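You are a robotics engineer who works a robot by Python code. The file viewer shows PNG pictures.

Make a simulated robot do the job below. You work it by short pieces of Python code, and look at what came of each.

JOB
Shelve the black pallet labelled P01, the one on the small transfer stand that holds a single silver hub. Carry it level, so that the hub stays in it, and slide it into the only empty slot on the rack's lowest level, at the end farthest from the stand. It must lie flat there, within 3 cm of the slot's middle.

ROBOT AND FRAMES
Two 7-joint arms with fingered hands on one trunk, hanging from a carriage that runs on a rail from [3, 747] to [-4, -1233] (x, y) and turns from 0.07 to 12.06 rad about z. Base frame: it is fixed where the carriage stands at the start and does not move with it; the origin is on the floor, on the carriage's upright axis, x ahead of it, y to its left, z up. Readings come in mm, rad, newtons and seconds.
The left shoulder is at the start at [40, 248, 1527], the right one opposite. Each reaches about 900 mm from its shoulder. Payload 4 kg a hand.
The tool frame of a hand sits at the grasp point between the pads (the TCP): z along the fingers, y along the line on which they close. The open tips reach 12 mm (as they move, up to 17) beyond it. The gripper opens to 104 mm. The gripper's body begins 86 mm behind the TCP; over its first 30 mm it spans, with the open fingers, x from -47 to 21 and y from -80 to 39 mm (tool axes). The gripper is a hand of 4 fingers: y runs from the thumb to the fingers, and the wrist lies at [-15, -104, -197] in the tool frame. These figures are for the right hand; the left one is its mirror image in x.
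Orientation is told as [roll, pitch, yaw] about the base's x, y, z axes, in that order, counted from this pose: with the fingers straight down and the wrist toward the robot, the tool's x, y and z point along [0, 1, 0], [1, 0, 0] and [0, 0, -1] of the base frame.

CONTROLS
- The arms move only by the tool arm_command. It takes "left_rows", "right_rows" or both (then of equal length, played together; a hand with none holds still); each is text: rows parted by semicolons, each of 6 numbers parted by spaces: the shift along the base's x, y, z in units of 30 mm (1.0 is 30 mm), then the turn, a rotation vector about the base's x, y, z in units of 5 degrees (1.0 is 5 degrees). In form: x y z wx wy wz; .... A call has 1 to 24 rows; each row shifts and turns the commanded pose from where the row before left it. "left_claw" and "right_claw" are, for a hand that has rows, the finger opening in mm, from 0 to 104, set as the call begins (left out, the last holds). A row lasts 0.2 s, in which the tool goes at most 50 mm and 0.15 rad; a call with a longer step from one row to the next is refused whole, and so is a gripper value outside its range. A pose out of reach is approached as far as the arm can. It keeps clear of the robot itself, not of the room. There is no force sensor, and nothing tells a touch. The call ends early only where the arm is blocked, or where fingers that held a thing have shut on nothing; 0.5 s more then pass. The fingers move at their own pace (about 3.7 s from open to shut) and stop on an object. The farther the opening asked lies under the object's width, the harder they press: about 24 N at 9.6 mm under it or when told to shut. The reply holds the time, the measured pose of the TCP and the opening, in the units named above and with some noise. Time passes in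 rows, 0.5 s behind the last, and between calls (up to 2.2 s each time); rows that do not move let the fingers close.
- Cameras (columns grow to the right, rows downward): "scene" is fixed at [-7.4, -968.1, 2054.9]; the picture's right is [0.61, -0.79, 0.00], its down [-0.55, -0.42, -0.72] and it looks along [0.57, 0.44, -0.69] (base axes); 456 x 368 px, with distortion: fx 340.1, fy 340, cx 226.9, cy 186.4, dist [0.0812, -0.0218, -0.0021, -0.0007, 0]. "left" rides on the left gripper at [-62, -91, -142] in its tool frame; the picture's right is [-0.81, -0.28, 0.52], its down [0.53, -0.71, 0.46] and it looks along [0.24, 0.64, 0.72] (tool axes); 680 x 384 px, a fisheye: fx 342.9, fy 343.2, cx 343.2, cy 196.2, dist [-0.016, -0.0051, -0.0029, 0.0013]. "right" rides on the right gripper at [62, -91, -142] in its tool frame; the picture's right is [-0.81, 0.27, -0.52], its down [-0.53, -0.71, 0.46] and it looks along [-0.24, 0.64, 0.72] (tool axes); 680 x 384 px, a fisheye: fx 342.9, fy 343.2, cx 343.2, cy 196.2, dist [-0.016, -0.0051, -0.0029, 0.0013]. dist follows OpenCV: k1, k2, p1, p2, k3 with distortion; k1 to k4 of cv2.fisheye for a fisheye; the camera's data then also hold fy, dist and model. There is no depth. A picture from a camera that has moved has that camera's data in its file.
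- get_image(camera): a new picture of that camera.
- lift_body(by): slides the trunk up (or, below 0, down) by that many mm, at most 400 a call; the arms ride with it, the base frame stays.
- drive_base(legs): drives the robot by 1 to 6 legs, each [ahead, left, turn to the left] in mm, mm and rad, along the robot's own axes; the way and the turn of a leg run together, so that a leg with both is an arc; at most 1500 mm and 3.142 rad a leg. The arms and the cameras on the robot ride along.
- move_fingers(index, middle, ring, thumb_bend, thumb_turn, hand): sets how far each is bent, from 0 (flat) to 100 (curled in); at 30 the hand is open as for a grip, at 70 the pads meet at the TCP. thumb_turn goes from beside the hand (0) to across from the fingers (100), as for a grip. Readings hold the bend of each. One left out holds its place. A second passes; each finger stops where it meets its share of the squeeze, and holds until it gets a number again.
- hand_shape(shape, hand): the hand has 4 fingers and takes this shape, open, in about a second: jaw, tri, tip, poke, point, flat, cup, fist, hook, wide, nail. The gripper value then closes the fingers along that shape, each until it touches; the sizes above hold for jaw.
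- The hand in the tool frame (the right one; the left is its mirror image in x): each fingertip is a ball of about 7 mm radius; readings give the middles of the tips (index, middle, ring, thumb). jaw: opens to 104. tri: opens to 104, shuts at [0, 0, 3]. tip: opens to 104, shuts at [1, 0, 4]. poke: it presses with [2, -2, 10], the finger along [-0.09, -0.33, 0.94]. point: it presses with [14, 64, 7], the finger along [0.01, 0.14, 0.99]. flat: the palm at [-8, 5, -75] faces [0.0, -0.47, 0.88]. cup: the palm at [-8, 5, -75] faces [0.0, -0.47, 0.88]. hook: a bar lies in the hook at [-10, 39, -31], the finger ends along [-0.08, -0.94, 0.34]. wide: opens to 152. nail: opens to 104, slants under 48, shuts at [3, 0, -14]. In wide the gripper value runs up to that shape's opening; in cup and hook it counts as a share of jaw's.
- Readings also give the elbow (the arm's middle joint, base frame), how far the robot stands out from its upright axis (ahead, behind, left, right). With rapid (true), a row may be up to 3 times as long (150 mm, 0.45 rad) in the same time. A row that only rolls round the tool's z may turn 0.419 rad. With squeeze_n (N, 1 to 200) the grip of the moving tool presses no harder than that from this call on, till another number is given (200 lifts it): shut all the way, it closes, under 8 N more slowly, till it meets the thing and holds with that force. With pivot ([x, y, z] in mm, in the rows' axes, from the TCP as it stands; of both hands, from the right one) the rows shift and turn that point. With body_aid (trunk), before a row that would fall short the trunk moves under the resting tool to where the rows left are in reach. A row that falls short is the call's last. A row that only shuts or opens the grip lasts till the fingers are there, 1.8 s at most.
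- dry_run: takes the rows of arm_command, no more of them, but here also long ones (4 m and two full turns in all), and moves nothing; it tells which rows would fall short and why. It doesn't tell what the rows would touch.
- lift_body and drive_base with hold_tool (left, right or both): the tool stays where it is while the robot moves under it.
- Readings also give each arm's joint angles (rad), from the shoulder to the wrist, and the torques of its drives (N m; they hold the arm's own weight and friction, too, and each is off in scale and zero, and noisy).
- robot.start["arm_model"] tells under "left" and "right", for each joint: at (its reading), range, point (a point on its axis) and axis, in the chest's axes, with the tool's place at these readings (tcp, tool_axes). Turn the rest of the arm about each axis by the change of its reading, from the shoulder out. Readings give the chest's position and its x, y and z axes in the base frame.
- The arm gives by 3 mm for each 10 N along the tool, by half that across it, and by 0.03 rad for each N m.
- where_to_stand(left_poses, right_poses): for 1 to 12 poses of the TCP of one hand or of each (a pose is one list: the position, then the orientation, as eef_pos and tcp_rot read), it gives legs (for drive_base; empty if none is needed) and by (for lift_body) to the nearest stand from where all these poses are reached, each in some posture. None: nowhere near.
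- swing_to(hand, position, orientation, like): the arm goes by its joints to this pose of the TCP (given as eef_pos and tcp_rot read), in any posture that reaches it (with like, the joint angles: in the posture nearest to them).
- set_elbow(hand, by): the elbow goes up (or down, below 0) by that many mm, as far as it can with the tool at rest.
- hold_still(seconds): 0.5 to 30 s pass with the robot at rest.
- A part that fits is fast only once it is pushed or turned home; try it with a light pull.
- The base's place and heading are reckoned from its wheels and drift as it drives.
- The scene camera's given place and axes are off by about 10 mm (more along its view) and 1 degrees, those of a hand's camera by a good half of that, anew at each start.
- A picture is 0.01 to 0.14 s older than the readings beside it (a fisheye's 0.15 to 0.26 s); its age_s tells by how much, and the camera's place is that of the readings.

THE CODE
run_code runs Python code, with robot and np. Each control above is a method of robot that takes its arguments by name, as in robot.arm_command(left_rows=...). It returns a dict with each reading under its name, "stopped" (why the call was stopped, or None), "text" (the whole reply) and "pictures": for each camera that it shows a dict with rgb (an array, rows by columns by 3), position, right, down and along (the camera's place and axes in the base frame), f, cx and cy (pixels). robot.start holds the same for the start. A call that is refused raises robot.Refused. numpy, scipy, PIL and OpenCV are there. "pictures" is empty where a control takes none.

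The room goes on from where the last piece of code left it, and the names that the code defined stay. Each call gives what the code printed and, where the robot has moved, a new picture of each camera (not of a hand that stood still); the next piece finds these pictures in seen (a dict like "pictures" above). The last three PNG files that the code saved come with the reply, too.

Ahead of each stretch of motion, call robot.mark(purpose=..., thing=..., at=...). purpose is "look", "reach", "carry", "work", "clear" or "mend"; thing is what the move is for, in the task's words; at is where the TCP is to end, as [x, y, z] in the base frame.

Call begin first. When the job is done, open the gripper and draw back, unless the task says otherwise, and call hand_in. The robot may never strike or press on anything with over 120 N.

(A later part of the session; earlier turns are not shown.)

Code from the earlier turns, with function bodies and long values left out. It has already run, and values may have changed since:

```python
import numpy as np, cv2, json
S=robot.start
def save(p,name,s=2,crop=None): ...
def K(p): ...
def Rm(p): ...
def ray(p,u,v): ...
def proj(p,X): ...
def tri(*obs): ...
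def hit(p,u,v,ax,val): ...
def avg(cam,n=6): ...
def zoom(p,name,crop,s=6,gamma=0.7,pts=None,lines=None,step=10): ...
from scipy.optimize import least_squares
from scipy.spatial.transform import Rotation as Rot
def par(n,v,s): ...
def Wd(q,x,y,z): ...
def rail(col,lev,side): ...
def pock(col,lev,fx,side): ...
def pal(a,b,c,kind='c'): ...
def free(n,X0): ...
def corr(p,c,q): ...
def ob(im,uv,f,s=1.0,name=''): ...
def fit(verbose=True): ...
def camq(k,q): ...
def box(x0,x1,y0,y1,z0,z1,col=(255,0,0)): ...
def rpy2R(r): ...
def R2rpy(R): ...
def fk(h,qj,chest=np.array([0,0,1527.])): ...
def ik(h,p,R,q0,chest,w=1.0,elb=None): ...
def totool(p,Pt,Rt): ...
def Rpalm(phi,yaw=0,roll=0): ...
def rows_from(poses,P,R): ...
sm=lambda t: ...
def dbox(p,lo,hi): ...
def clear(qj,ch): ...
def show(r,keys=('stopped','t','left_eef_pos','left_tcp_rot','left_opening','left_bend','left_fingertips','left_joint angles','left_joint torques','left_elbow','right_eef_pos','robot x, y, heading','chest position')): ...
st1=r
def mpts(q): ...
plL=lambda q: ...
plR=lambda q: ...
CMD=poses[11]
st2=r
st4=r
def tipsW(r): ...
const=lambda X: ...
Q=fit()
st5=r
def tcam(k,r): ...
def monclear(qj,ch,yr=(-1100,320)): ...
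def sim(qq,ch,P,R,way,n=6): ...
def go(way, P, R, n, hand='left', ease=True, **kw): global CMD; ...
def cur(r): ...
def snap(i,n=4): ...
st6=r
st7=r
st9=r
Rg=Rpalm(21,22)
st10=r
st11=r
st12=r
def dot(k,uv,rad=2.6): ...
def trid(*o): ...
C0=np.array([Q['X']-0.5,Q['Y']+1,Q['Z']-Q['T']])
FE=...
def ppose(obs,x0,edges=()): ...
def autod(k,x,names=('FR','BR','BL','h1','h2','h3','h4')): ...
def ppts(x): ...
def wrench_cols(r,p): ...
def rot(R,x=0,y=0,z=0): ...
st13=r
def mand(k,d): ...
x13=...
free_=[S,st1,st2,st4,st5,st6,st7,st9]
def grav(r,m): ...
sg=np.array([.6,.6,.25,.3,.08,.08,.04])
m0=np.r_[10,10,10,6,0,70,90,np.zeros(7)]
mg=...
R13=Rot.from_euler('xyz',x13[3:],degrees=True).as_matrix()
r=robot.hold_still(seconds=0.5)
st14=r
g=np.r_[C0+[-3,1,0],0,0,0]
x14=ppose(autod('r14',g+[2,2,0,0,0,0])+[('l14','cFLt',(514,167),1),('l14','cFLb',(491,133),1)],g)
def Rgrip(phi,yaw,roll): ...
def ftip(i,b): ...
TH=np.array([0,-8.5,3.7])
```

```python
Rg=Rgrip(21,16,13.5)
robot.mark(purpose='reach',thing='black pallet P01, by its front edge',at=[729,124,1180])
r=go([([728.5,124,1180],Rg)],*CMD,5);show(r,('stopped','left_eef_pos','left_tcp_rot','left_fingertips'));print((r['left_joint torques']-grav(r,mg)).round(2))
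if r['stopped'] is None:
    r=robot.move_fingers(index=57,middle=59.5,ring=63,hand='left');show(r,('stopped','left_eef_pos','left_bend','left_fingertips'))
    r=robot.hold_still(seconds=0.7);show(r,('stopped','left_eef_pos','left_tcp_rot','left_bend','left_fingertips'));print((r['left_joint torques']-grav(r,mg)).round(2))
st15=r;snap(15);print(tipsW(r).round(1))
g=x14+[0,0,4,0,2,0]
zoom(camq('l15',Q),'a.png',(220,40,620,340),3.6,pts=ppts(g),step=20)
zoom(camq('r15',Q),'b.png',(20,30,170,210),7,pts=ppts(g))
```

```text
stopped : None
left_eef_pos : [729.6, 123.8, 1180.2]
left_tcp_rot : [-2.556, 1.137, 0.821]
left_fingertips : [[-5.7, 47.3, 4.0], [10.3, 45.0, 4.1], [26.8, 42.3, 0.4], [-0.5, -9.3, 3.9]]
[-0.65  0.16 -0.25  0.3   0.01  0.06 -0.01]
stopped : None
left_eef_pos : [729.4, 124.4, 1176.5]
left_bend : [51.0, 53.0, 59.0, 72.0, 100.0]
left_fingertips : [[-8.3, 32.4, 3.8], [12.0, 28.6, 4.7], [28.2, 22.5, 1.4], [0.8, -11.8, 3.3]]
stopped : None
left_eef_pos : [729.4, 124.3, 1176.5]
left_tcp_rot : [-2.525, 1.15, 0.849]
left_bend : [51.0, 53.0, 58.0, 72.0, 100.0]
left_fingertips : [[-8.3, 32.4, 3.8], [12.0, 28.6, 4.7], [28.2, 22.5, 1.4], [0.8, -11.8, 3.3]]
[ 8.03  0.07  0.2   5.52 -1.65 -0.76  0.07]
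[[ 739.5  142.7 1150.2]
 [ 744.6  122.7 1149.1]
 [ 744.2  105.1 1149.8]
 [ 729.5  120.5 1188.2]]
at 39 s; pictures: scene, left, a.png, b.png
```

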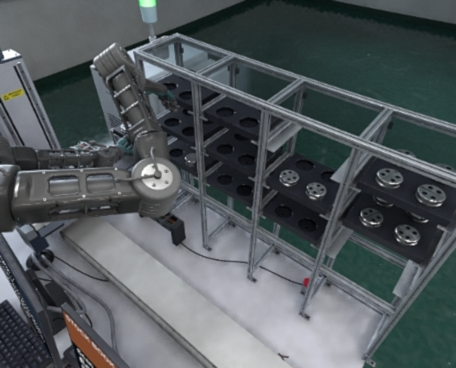

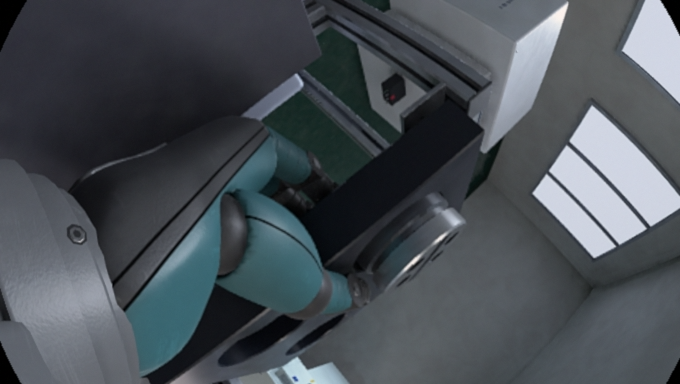

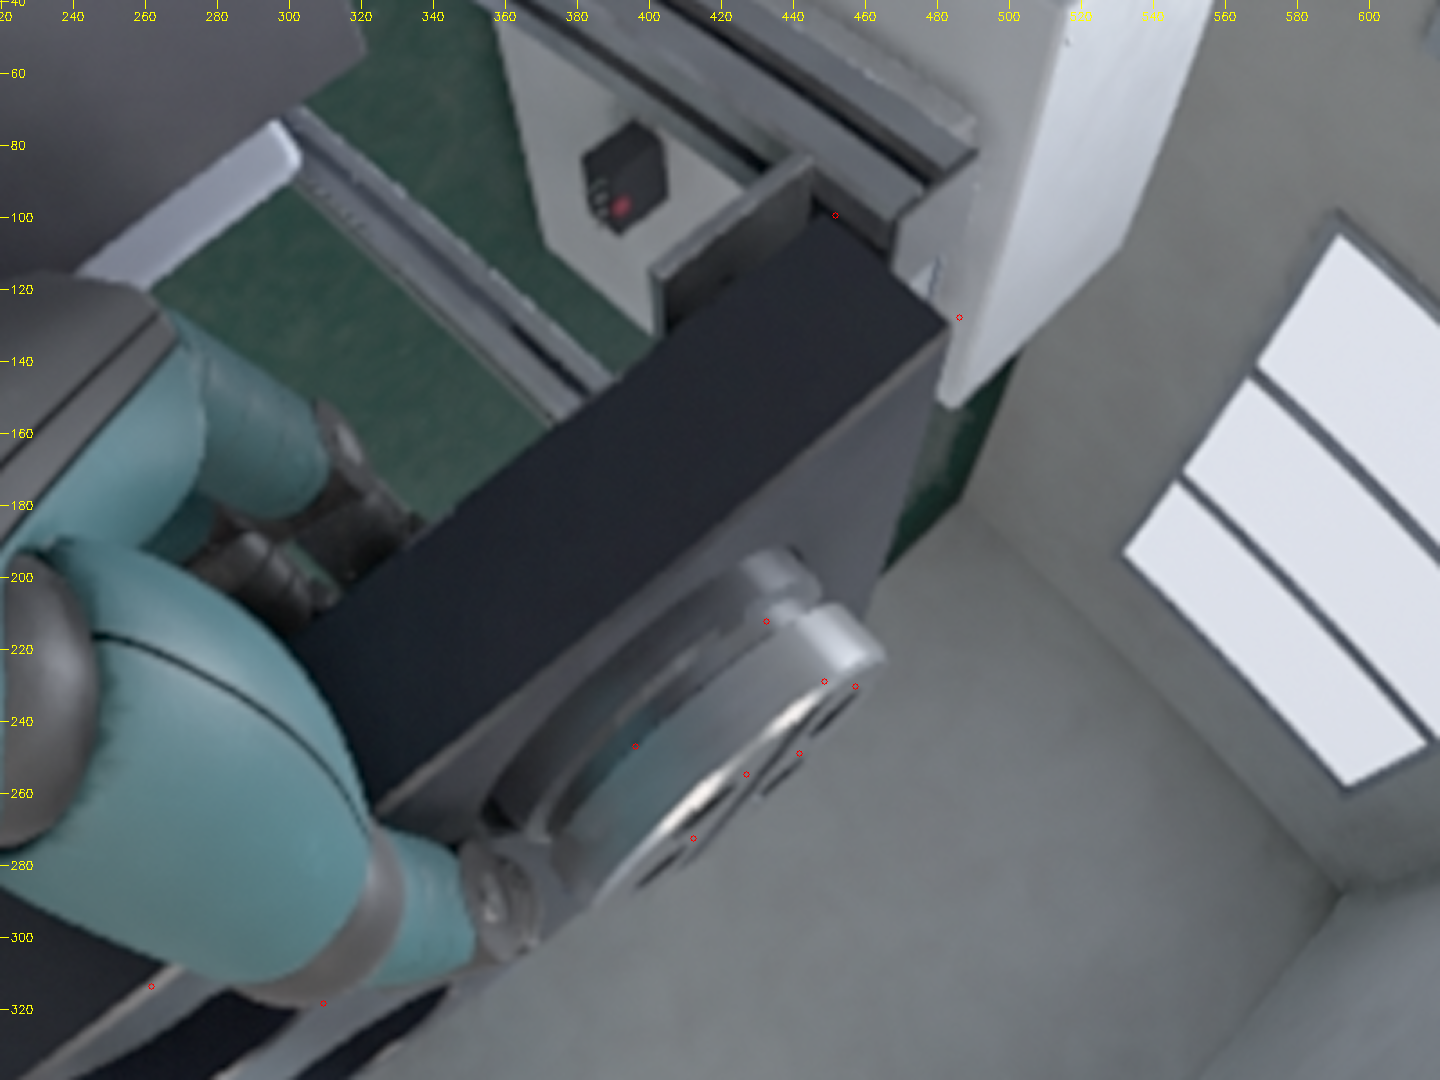

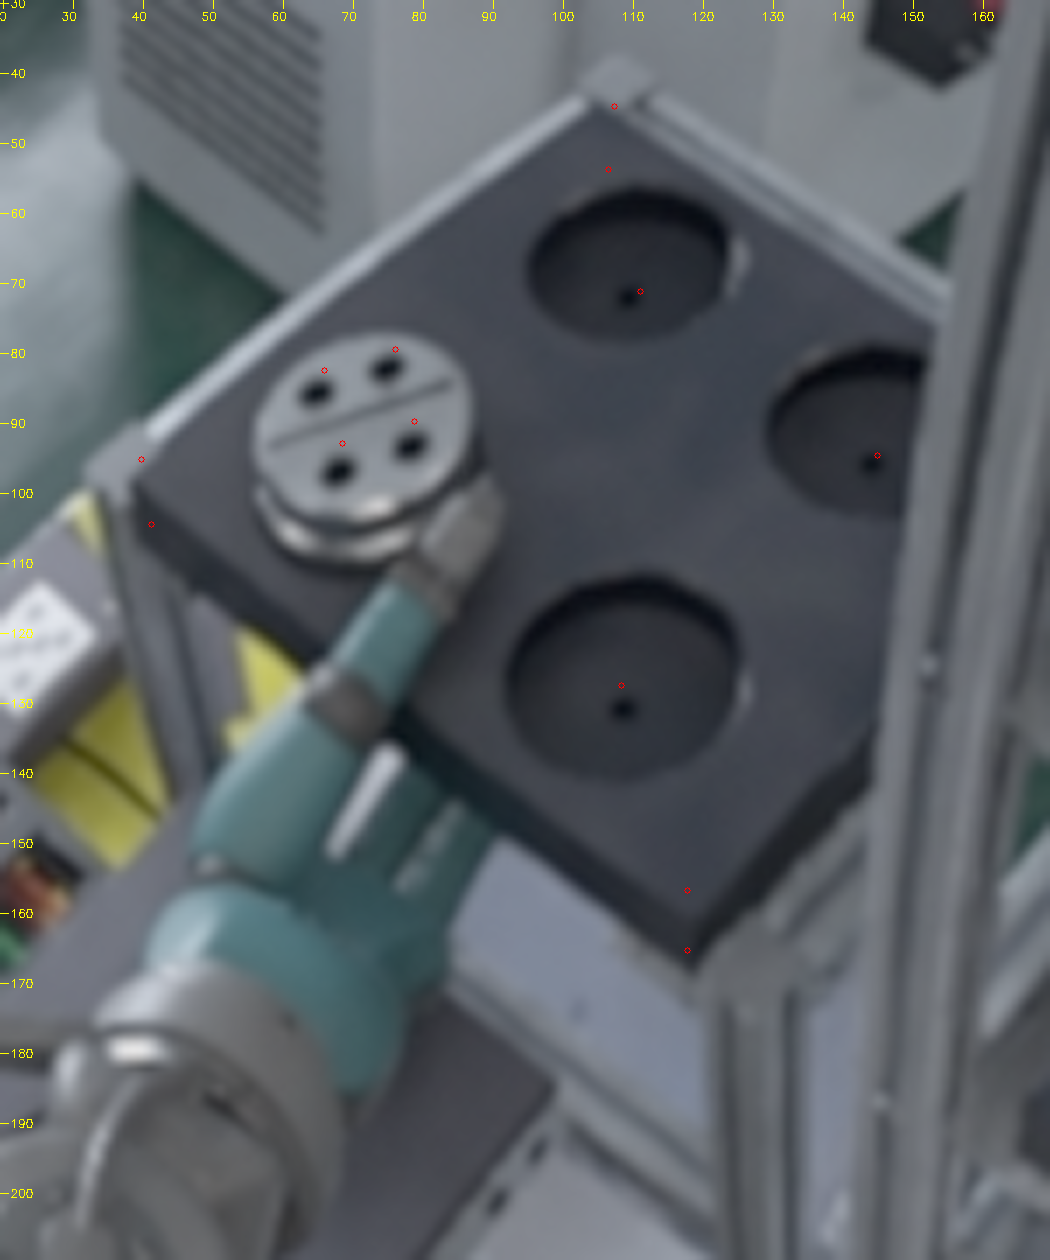

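```python
x15=ppose(mand('r15',dict(FR=(108.7,130.7),BR=(144,96),BL=(109.3,72),h1=(64.7,85.5),h2=(74.7,82),h3=(78.3,93.3),h4=(68,96.7)))+[('l15','cFLt',(483.5,130),1),('l15','cFLb',(448,102),1),('r15','cFRb',(118.5,168.7),.7)],g,[('l15','cFLt','cFRt',(325,263),1),('l15','cFLt','cFRt',(232,337),1)])
robot.mark(purpose='carry',thing='black pallet P01 with its hub',at=[520,124,1280])
R1=rot(Rg,y=-1.5)
r=go([([727,123,1194],R1)],*CMD,5);show(r,('stopped','left_eef_pos','left_tcp_rot','left_bend','left_fingertips'));print((r['left_joint torques']-grav(r,mg)).round(2));st16=r
snap(16)
def carried(x,ra,rb):
    Pa,Ra=cur(ra);Pb,Rb=cur(rb);D=Rb@Ra.T
    return np.r_[Pb+D@(x[:3]-Pa),Rot.from_matrix(D@Rot.from_euler('xyz',x[3:],degrees=True).as_matrix()).as_euler('xyz',degrees=True)]
g=carried(x15,st15,st16);print(g.round(1))
zoom(camq('l16',Q),'a.png',(220,40,620,340),3.6,pts=ppts(g),step=20)
zoom(camq('r16',Q),'b.png',(20,30,170,210),7,pts=ppts(g))
```

```text
pose [ 774.7  112.  1156.     1.2    1.     1.8] sd [0.3 0.4 0.5 0.2 0.2 0.2] rms 0.9
stopped : None
left_eef_pos : [728.4, 121.9, 1192.0]
left_tcp_rot : [-2.585, 1.125, 0.793]
left_bend : [51.0, 52.0, 58.0, 72.0, 100.0]
left_fingertips : [[-8.2, 30.9, 3.7], [12.0, 28.6, 4.7], [28.1, 22.9, 1.6], [0.8, -11.8, 3.3]]
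[ 8.52 -0.42  0.69  6.62 -1.69 -0.7   0.13]
[ 774.4  109.6 1173.1    1.2   -1.1    1.7]
at 41 s; pictures: scene, left, a.png, b.png
```

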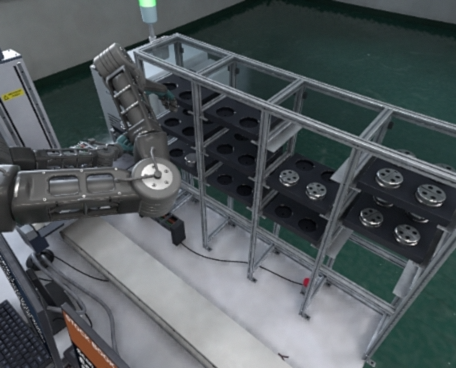

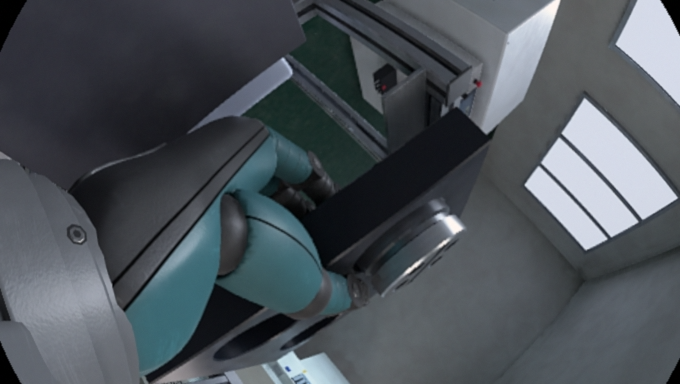

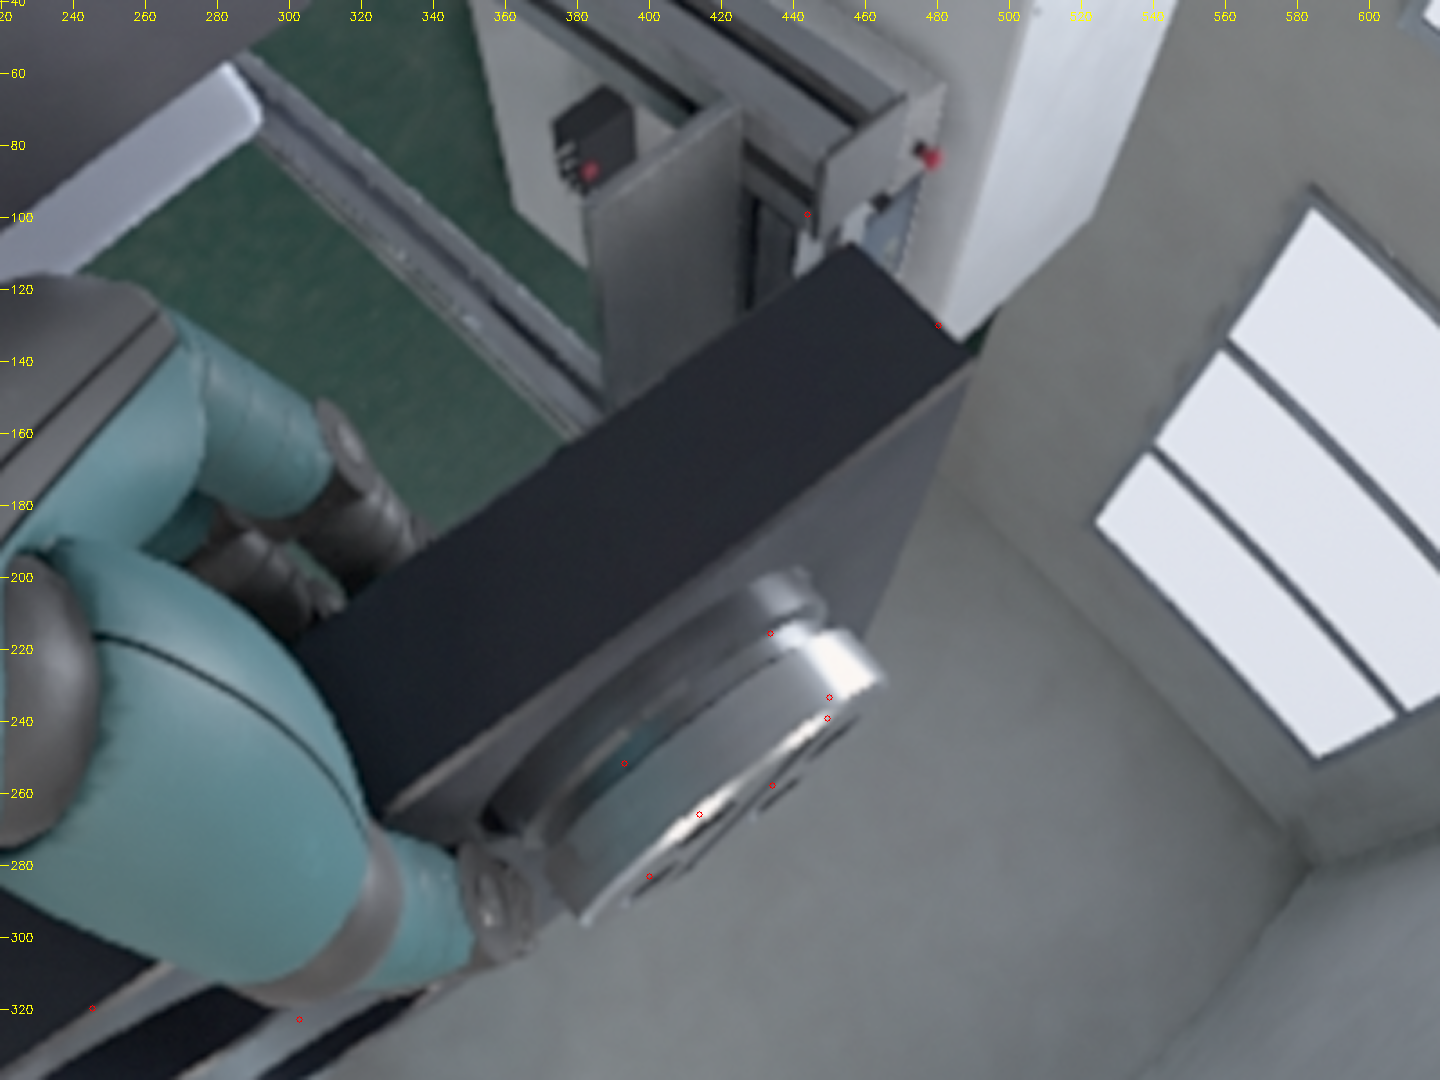

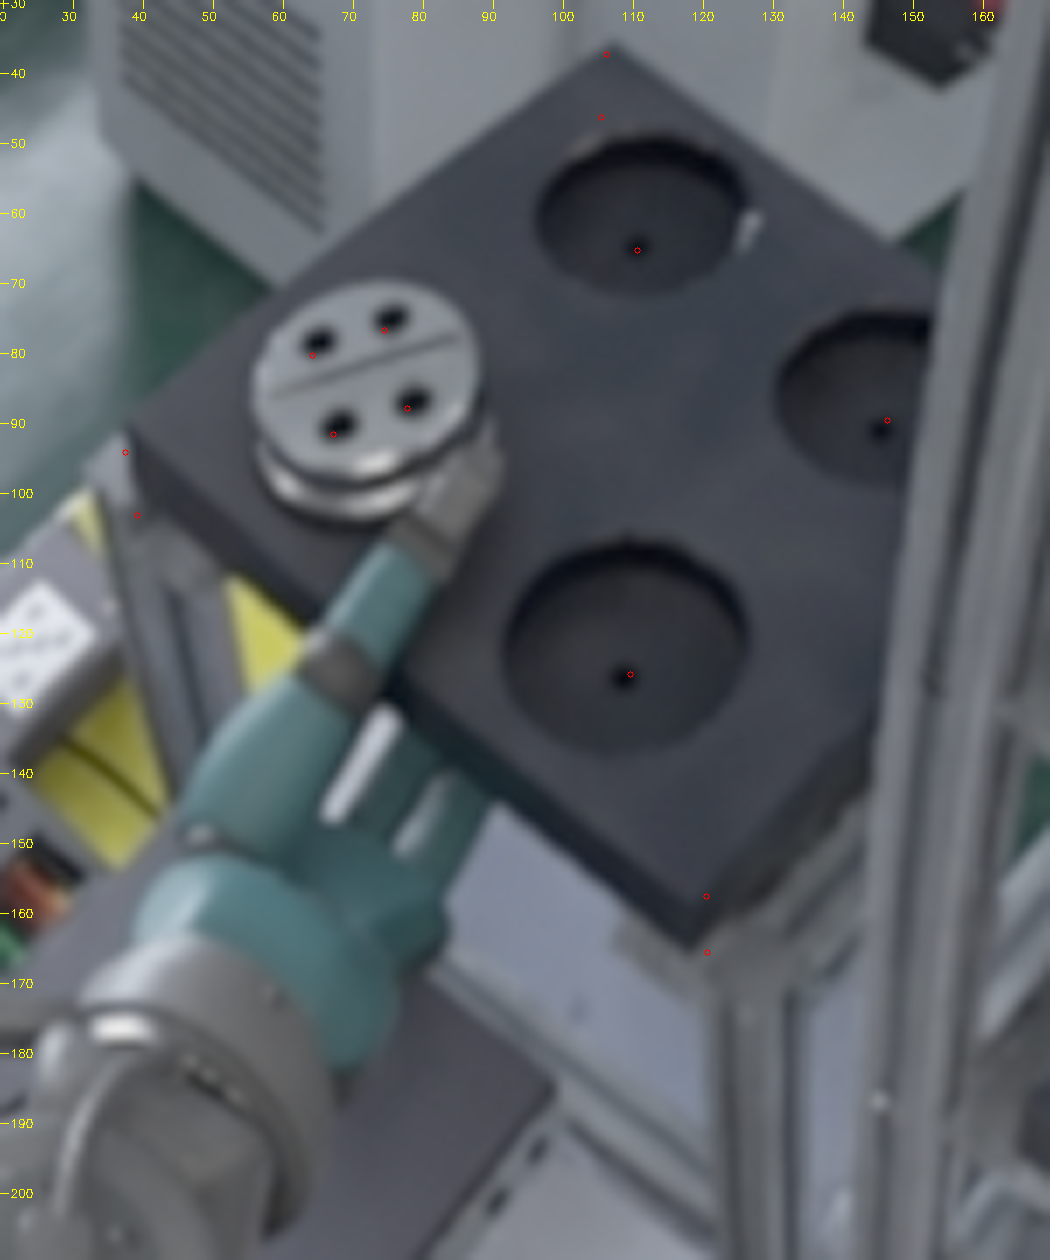

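```python
x16=ppose(mand('r16',dict(FR=(108.7,126.3),BR=(145.3,91),BL=(110.7,64.7),h1=(65,78.3),h2=(75.5,75),h3=(78.5,87),h4=(68,90.3)))+[('l16','cFLt',(491.5,138.5),1),('l16','cFLb',(456,107),1),('r16','cFRb',(118.3,166),.7),('r16','cFLt',(38.3,89.5),.7),('r16','cBLt',(107,35.3),.7)],g,[('l16','cFLt','cFRt',(327,264),1),('l16','cFLt','cFRt',(221,335),1)])
R2=rot(R1,x=-x16[3]*0.8,y=-x16[4]*0.8,z=-x16[5])
print(sim(np.array(st16['left_joint angles']),np.array(st16['chest position']),*CMD,[([712,127,1222],R2),([620,127,1265],R2),([520,127,1280],R2)]))
if abs(x16[3])<7 and abs(x16[4])<4:
    r=go([([725,125,1212],R2),([705,127,1226],R2)],*CMD,8);show(r,('stopped','left_eef_pos','left_tcp_rot','left_bend','left_fingertips'));print((r['left_joint torques']-grav(r,mg)).round(2));st17=r
    snap(17);g=carried(x16,st16,st17);print(g.round(1))
    zoom(camq('l17',Q),'a.png',(220,40,620,340),3.6,pts=ppts(g),step=20)
    zoom(camq('r17',Q),'b.png',(10,10,160,190),7,pts=ppts(g))
```

```text
pose [ 774.7  111.3 1171.6    4.5    0.2    1.2] sd [0.3 0.4 0.4 0.2 0.2 0.2] rms 0.79
[ 712.  127. 1222.] [ 0.35  0.1  -0.41  1.08 -1.16 -0.6  -1.79] 0.0 [ 177.  148. 1341.] mon 91 (49, 'rpip') (62, 'fa0.3')
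[ 620.  127. 1265.] [ 0.05  0.2  -0.4   1.6  -0.97 -0.74 -2.04] 0.0 [  84.  181. 1317.] mon 62 (86, 'rpip') (70, 'cam')
[ 520.  127. 1280.] [-0.24  0.28 -0.4   1.93 -1.02 -0.82 -2.04] 0.0 [  -7.  205. 1323.] mon 61 (101, 'rpip') (70, 'cam')
[-0.2375898   0.27736242 -0.4002569   1.92781354 -1.02141341 -0.81515411
 -2.04284442]
stopped : None
left_eef_pos : [707.1, 127.1, 1225.6]
left_tcp_rot : [-2.702, 1.164, 0.669]
left_bend : [51.0, 52.0, 58.0, 72.0, 100.0]
left_fingertips : [[-8.2, 30.9, 3.7], [12.0, 28.6, 4.7], [28.1, 22.9, 1.6], [0.8, -11.8, 3.3]]
[ 8.65  0.08  1.27  5.96 -2.05  0.21  0.14]
[ 753.3  114.5 1206.1    0.9    0.     0.2]
at 43 s; pictures: scene, left, a.png, b.png
```

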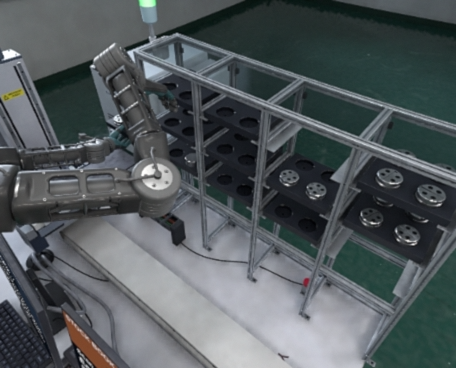

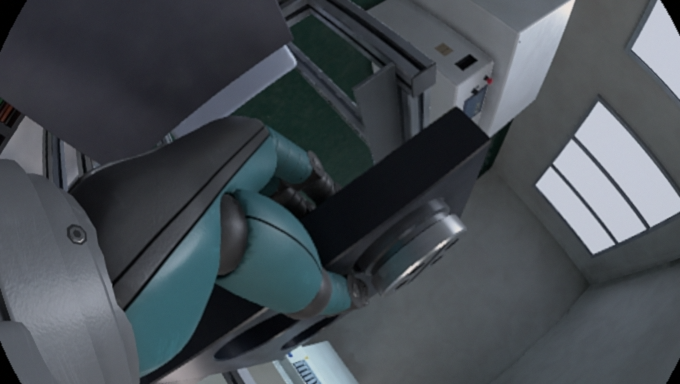

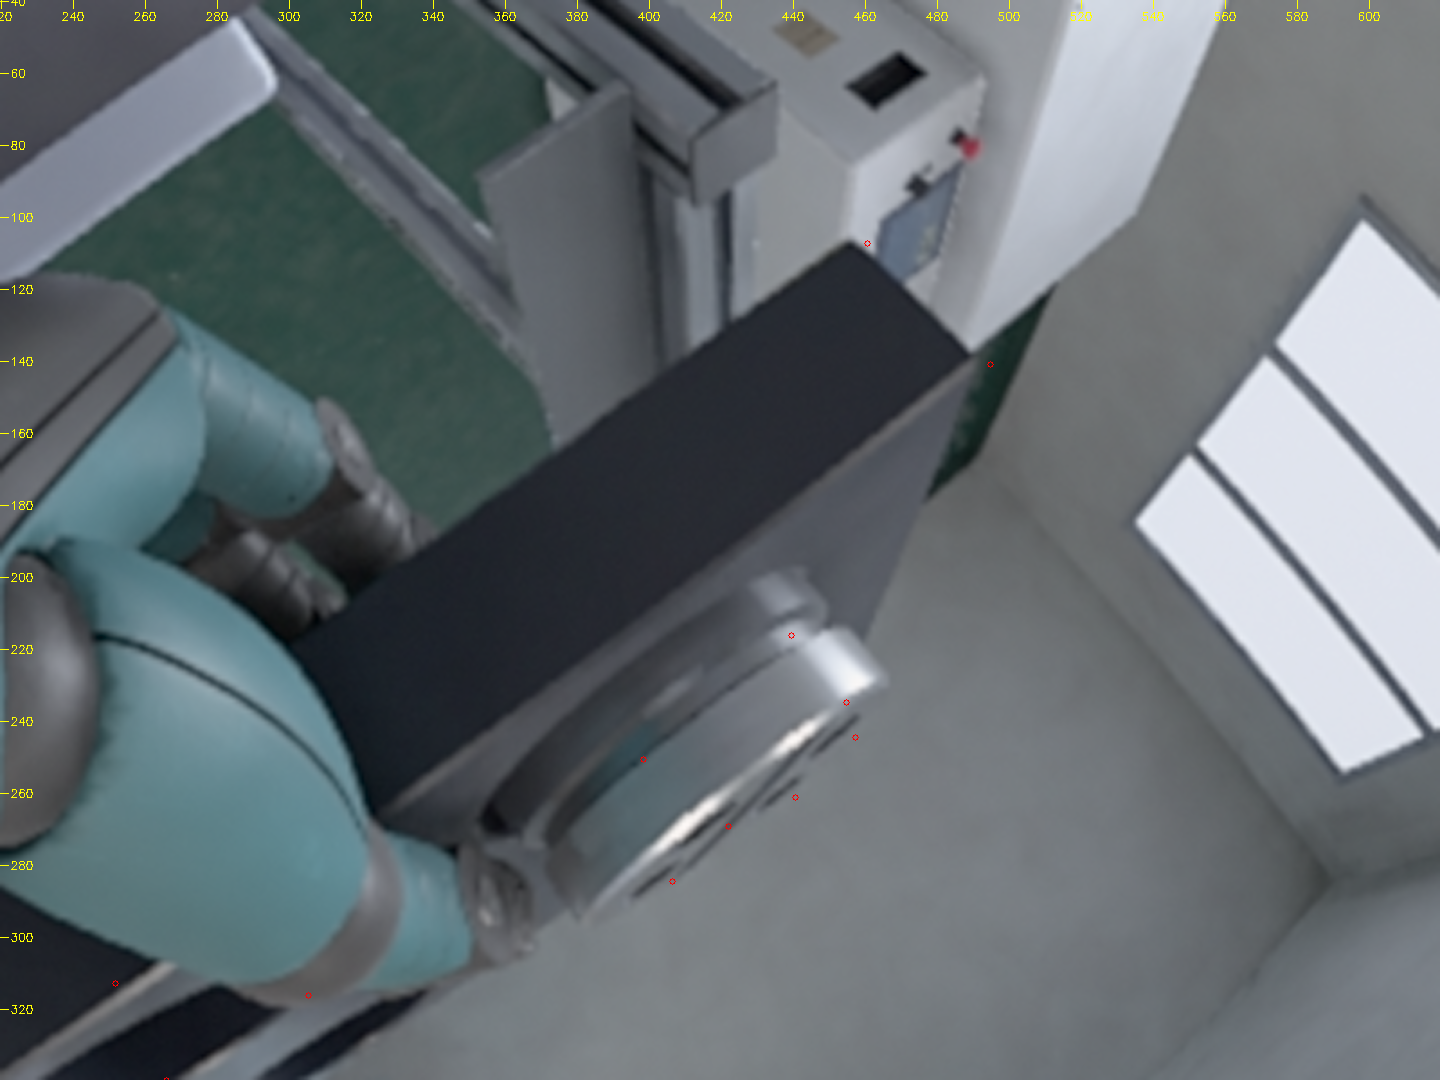

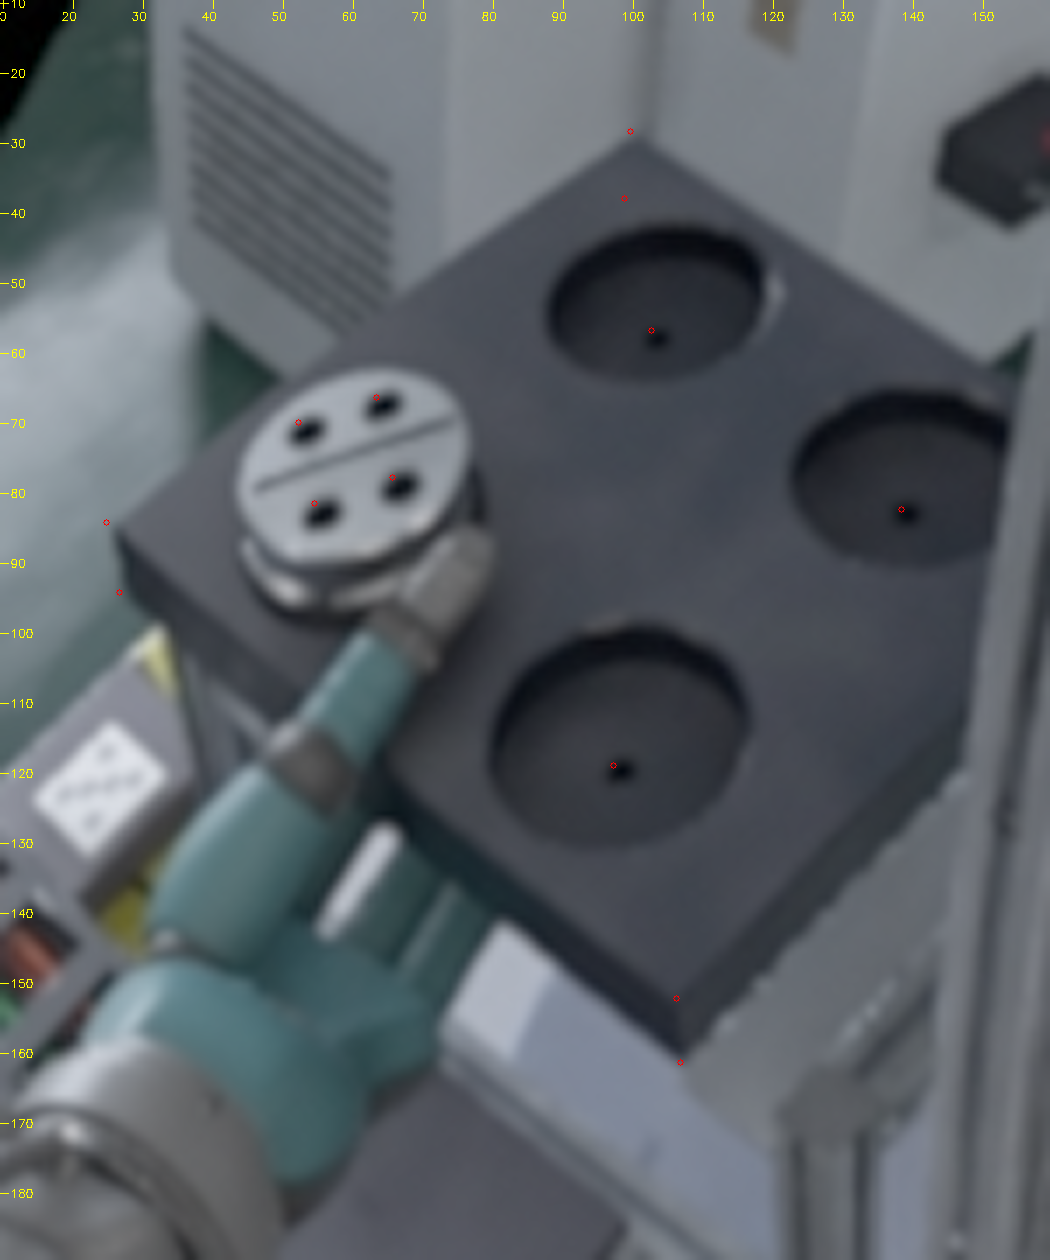

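```python
R3=rot(R2,x=-0.7)
way=[([620,120,1256],R3),([510,102,1272],R3)]
sim(np.array(st17['left_joint angles']),np.array(st17['chest position']),*CMD,way)
robot.mark(purpose='carry',thing='black pallet P01 with its hub, to the empty lowest slot',at=[510,-936,1272])
r=go(way,*CMD,13);show(r);st18=r
print('monitor clearance',monclear(r['left_joint angles'],np.array(r['chest position'])),r['stands out'])
snap(18);g=carried(x16,st16,st18);print(g.round(1),rail(4,1,1)(Q),rail(4,1,-1)(Q))
zoom(camq('l18',Q),'a.png',(220,40,620,340),3.6,pts=ppts(g),step=20)
zoom(camq('s18',Q),'b.png',(0,80,200,368),4.5,pts=ppts(g))
```

```text
[ 620.  120. 1256.] [ 0.11  0.3  -0.53  1.57 -0.94 -0.83 -1.92] 0.0 [ 101.  207. 1325.] mon 69 (77, 'rpip') (58, 'fa0.4')
[ 510.  102. 1272.] [-0.17  0.37 -0.57  1.91 -1.03 -0.96 -1.92] 0.0 [  14.  230. 1327.] mon 67 (93, 'rpip') (94, 'cam')
stopped : None
t : 46.7
left_eef_pos : [510.7, 103.1, 1272.1]
left_tcp_rot : [-2.729, 1.173, 0.639]
left_opening : 29.2
left_bend : [51.0, 52.0, 57.0, 72.0, 100.0]
left_fingertips : [[-8.2, 30.9, 3.7], [12.0, 28.6, 4.7], [28.1, 22.9, 1.6], [0.8, -11.8, 3.3]]
left_joint angles : [-0.141, 0.41, -0.6, 1.915, -1.004, -0.995, -1.901]
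left_joint torques : [12.77, 0.63, 5.08, 13.58, -3.47, 0.67, 0.03]
left_elbow : [24.0, 238.4, 1331.3]
right_eef_pos : [570.7, -242.4, 1490.9]
robot x, y, heading : [-1.7, -120.2, -0.002]
chest position : [0.2, -120.8, 1635.6]
monitor clearance 74 [647.0, 94.0, 437.0, 502.0]
[ 556.8   90.  1252.7    0.1    0.1   -0.1] [ 685.72156043 -860.85472845 1171.742422  ] [  684.40370637 -1034.82873048  1171.742422  ]
at 47 s; pictures: scene, left, a.png, b.png
```

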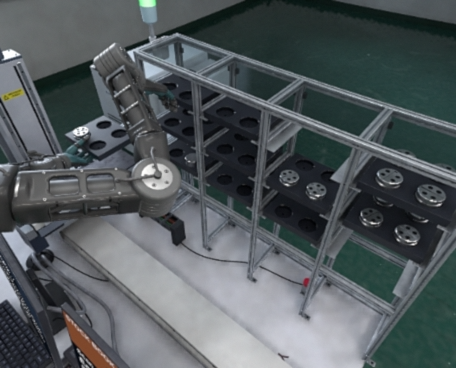

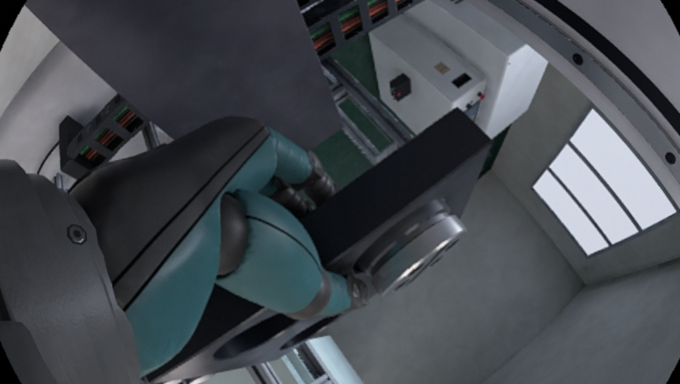

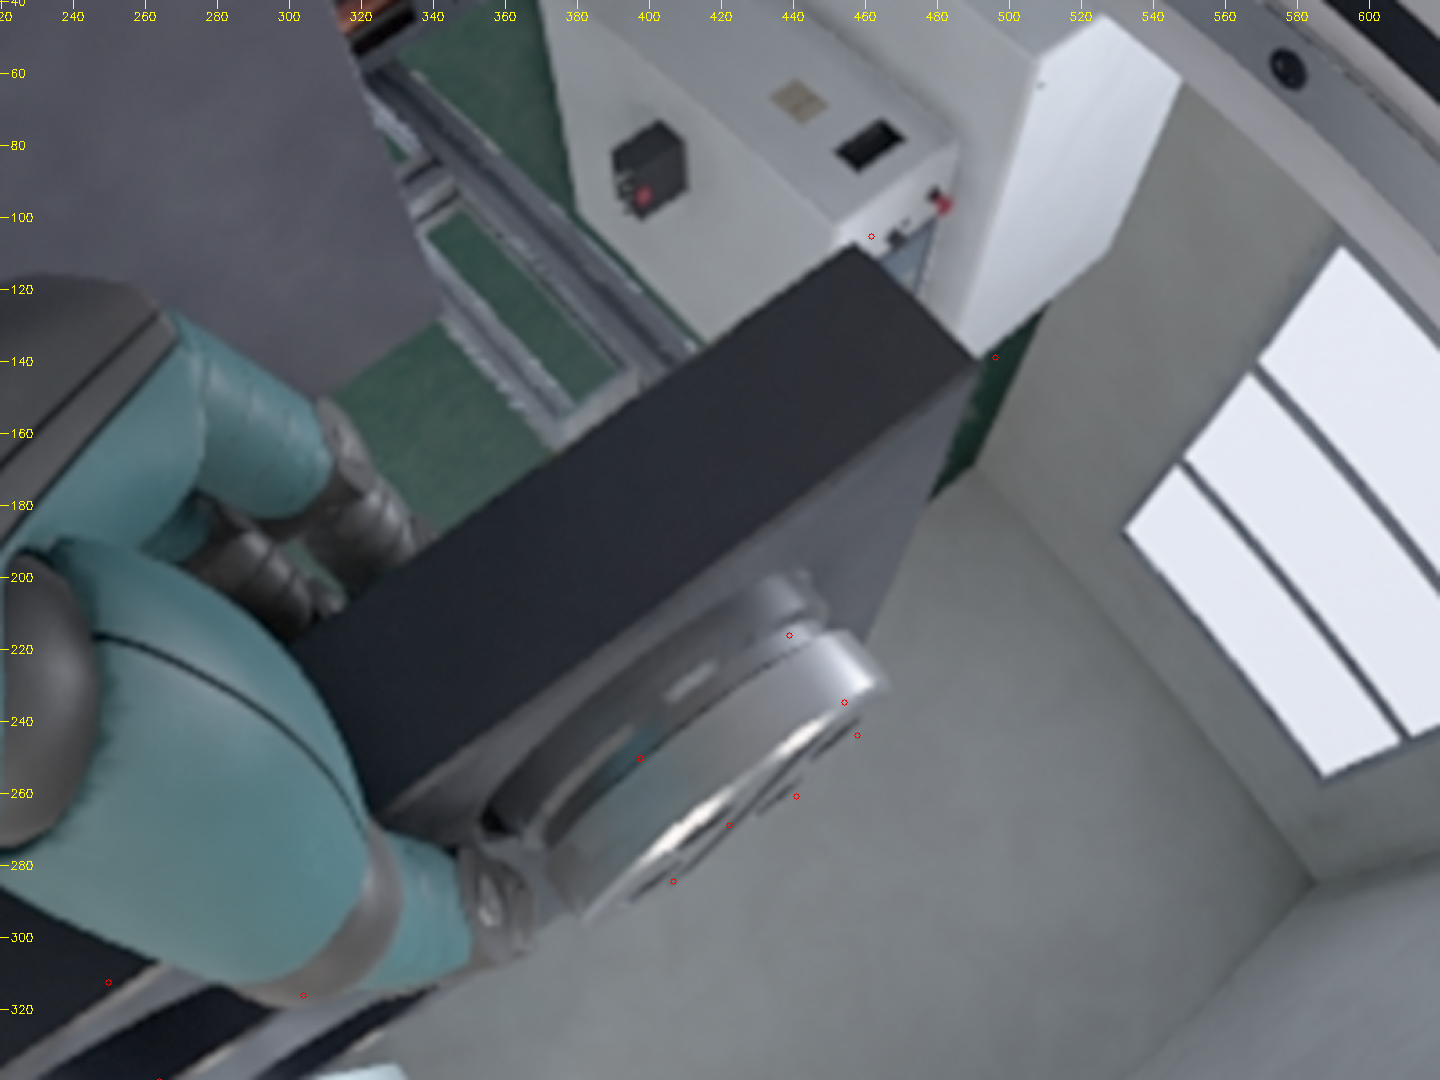

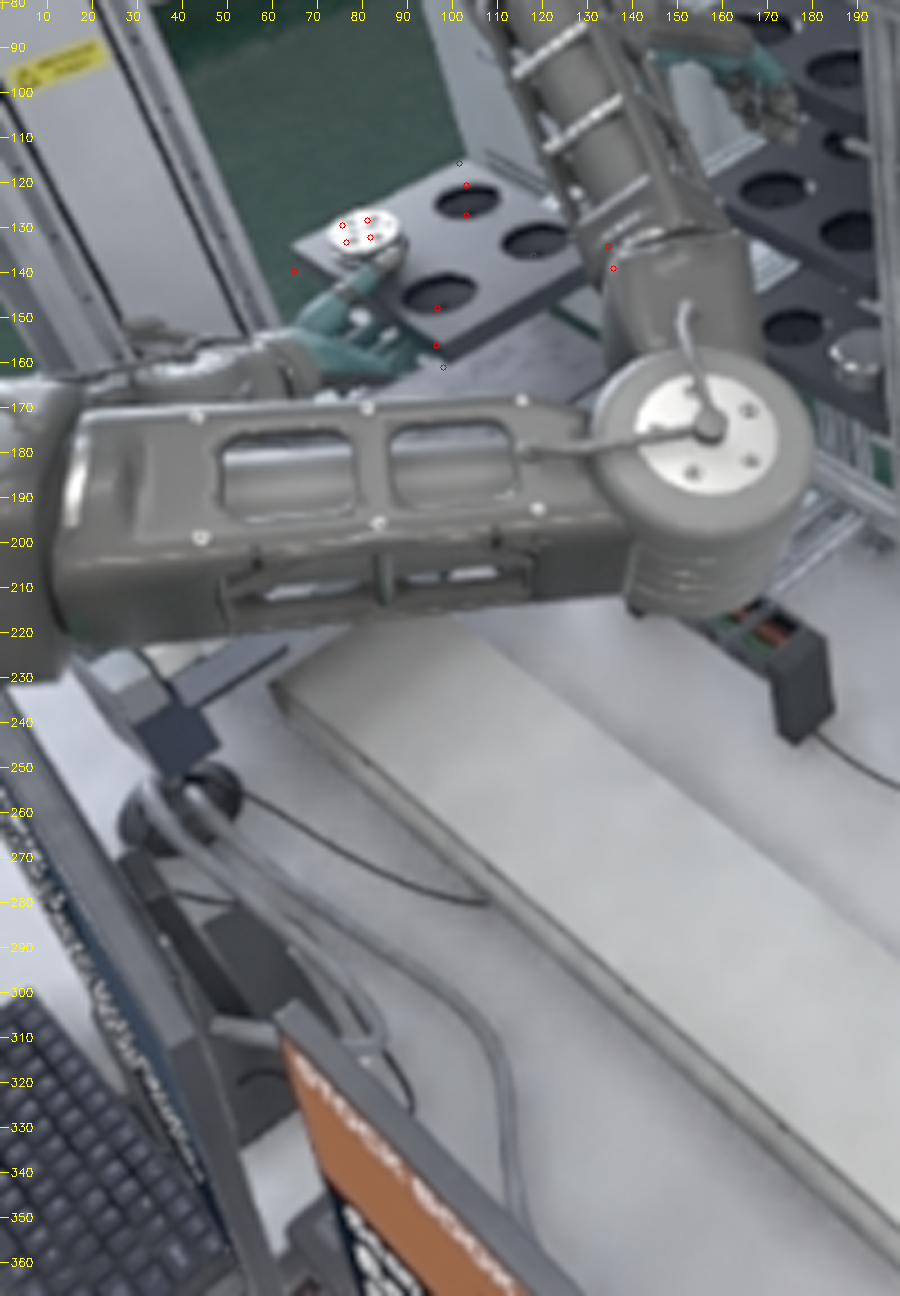

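```python
r=robot.drive_base(legs=[[0,-1038,0]]);show(r);print(r['text'][-300:]);st19=r
snap(19);g=carried(x16,st16,st19);print(g.round(1))
def slotlines(q):
    L=[]
    for lev in (1,2):
        for s in (1,-1):
            a=rail(4,lev,s)(q);L.append((a,a+[180,0,0],(0,255,0)));L.append((a,a+[0,s*30,0],(0,255,0)))
    return L
zoom(camq('l19',Q),'a.png',(100,0,680,384),2.6,pts=ppts(g),step=20,lines=slotlines(Q))
zoom(camq('r19',Q),'b.png',(0,0,240,240),5.5,pts=ppts(g),lines=slotlines(Q))
zoom(camq('s19',Q),'c.png',(230,170,456,368),6,pts=ppts(g),lines=slotlines(Q))
```

```text
stopped : None
t : 52.2
left_eef_pos : [507.1, -934.9, 1270.5]
left_tcp_rot : [-2.729, 1.173, 0.639]
left_opening : 29.2
left_bend : [51.0, 52.0, 58.0, 72.0, 100.0]
left_fingertips : [[-8.2, 30.9, 3.7], [12.0, 28.6, 4.7], [28.1, 22.9, 1.6], [1.6, -12.0, 4.5]]
left_joint angles : [-0.141, 0.41, -0.6, 1.913, -1.005, -0.993, -1.897]
left_joint torques : [12.26, 1.24, 5.13, 13.79, -3.5, 0.69, 0.03]
left_elbow : [16.7, -796.0, 1331.0]
right_eef_pos : [566.2, -1280.5, 1490.5]
robot x, y, heading : [-2.9, -1156.8, 0.001]
chest position : [-3.9, -1157.3, 1634.6]
0.16, 0.03]
right_elbow: [299.9, -1583.6, 1564.7]
trunk travel left (down, up): [-757.0, 6.0]
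robot x, y, heading: [-2.9, -1156.8, 0.001]
stands out: [647.0, 94.0, 437.0, 502.0]
chest position: [-3.9, -1157.3, 1634.6]
chest axes: [[1.0, -0.003, -0.0008], [0.003, 1.0, -0.0002], [0.0008, 0.0002, 1.0]]
[ 553.2 -948.  1251.1    0.1    0.1   -0.1]
at 52 s; pictures: scene, right, left, a.png, b.png, c.png
```

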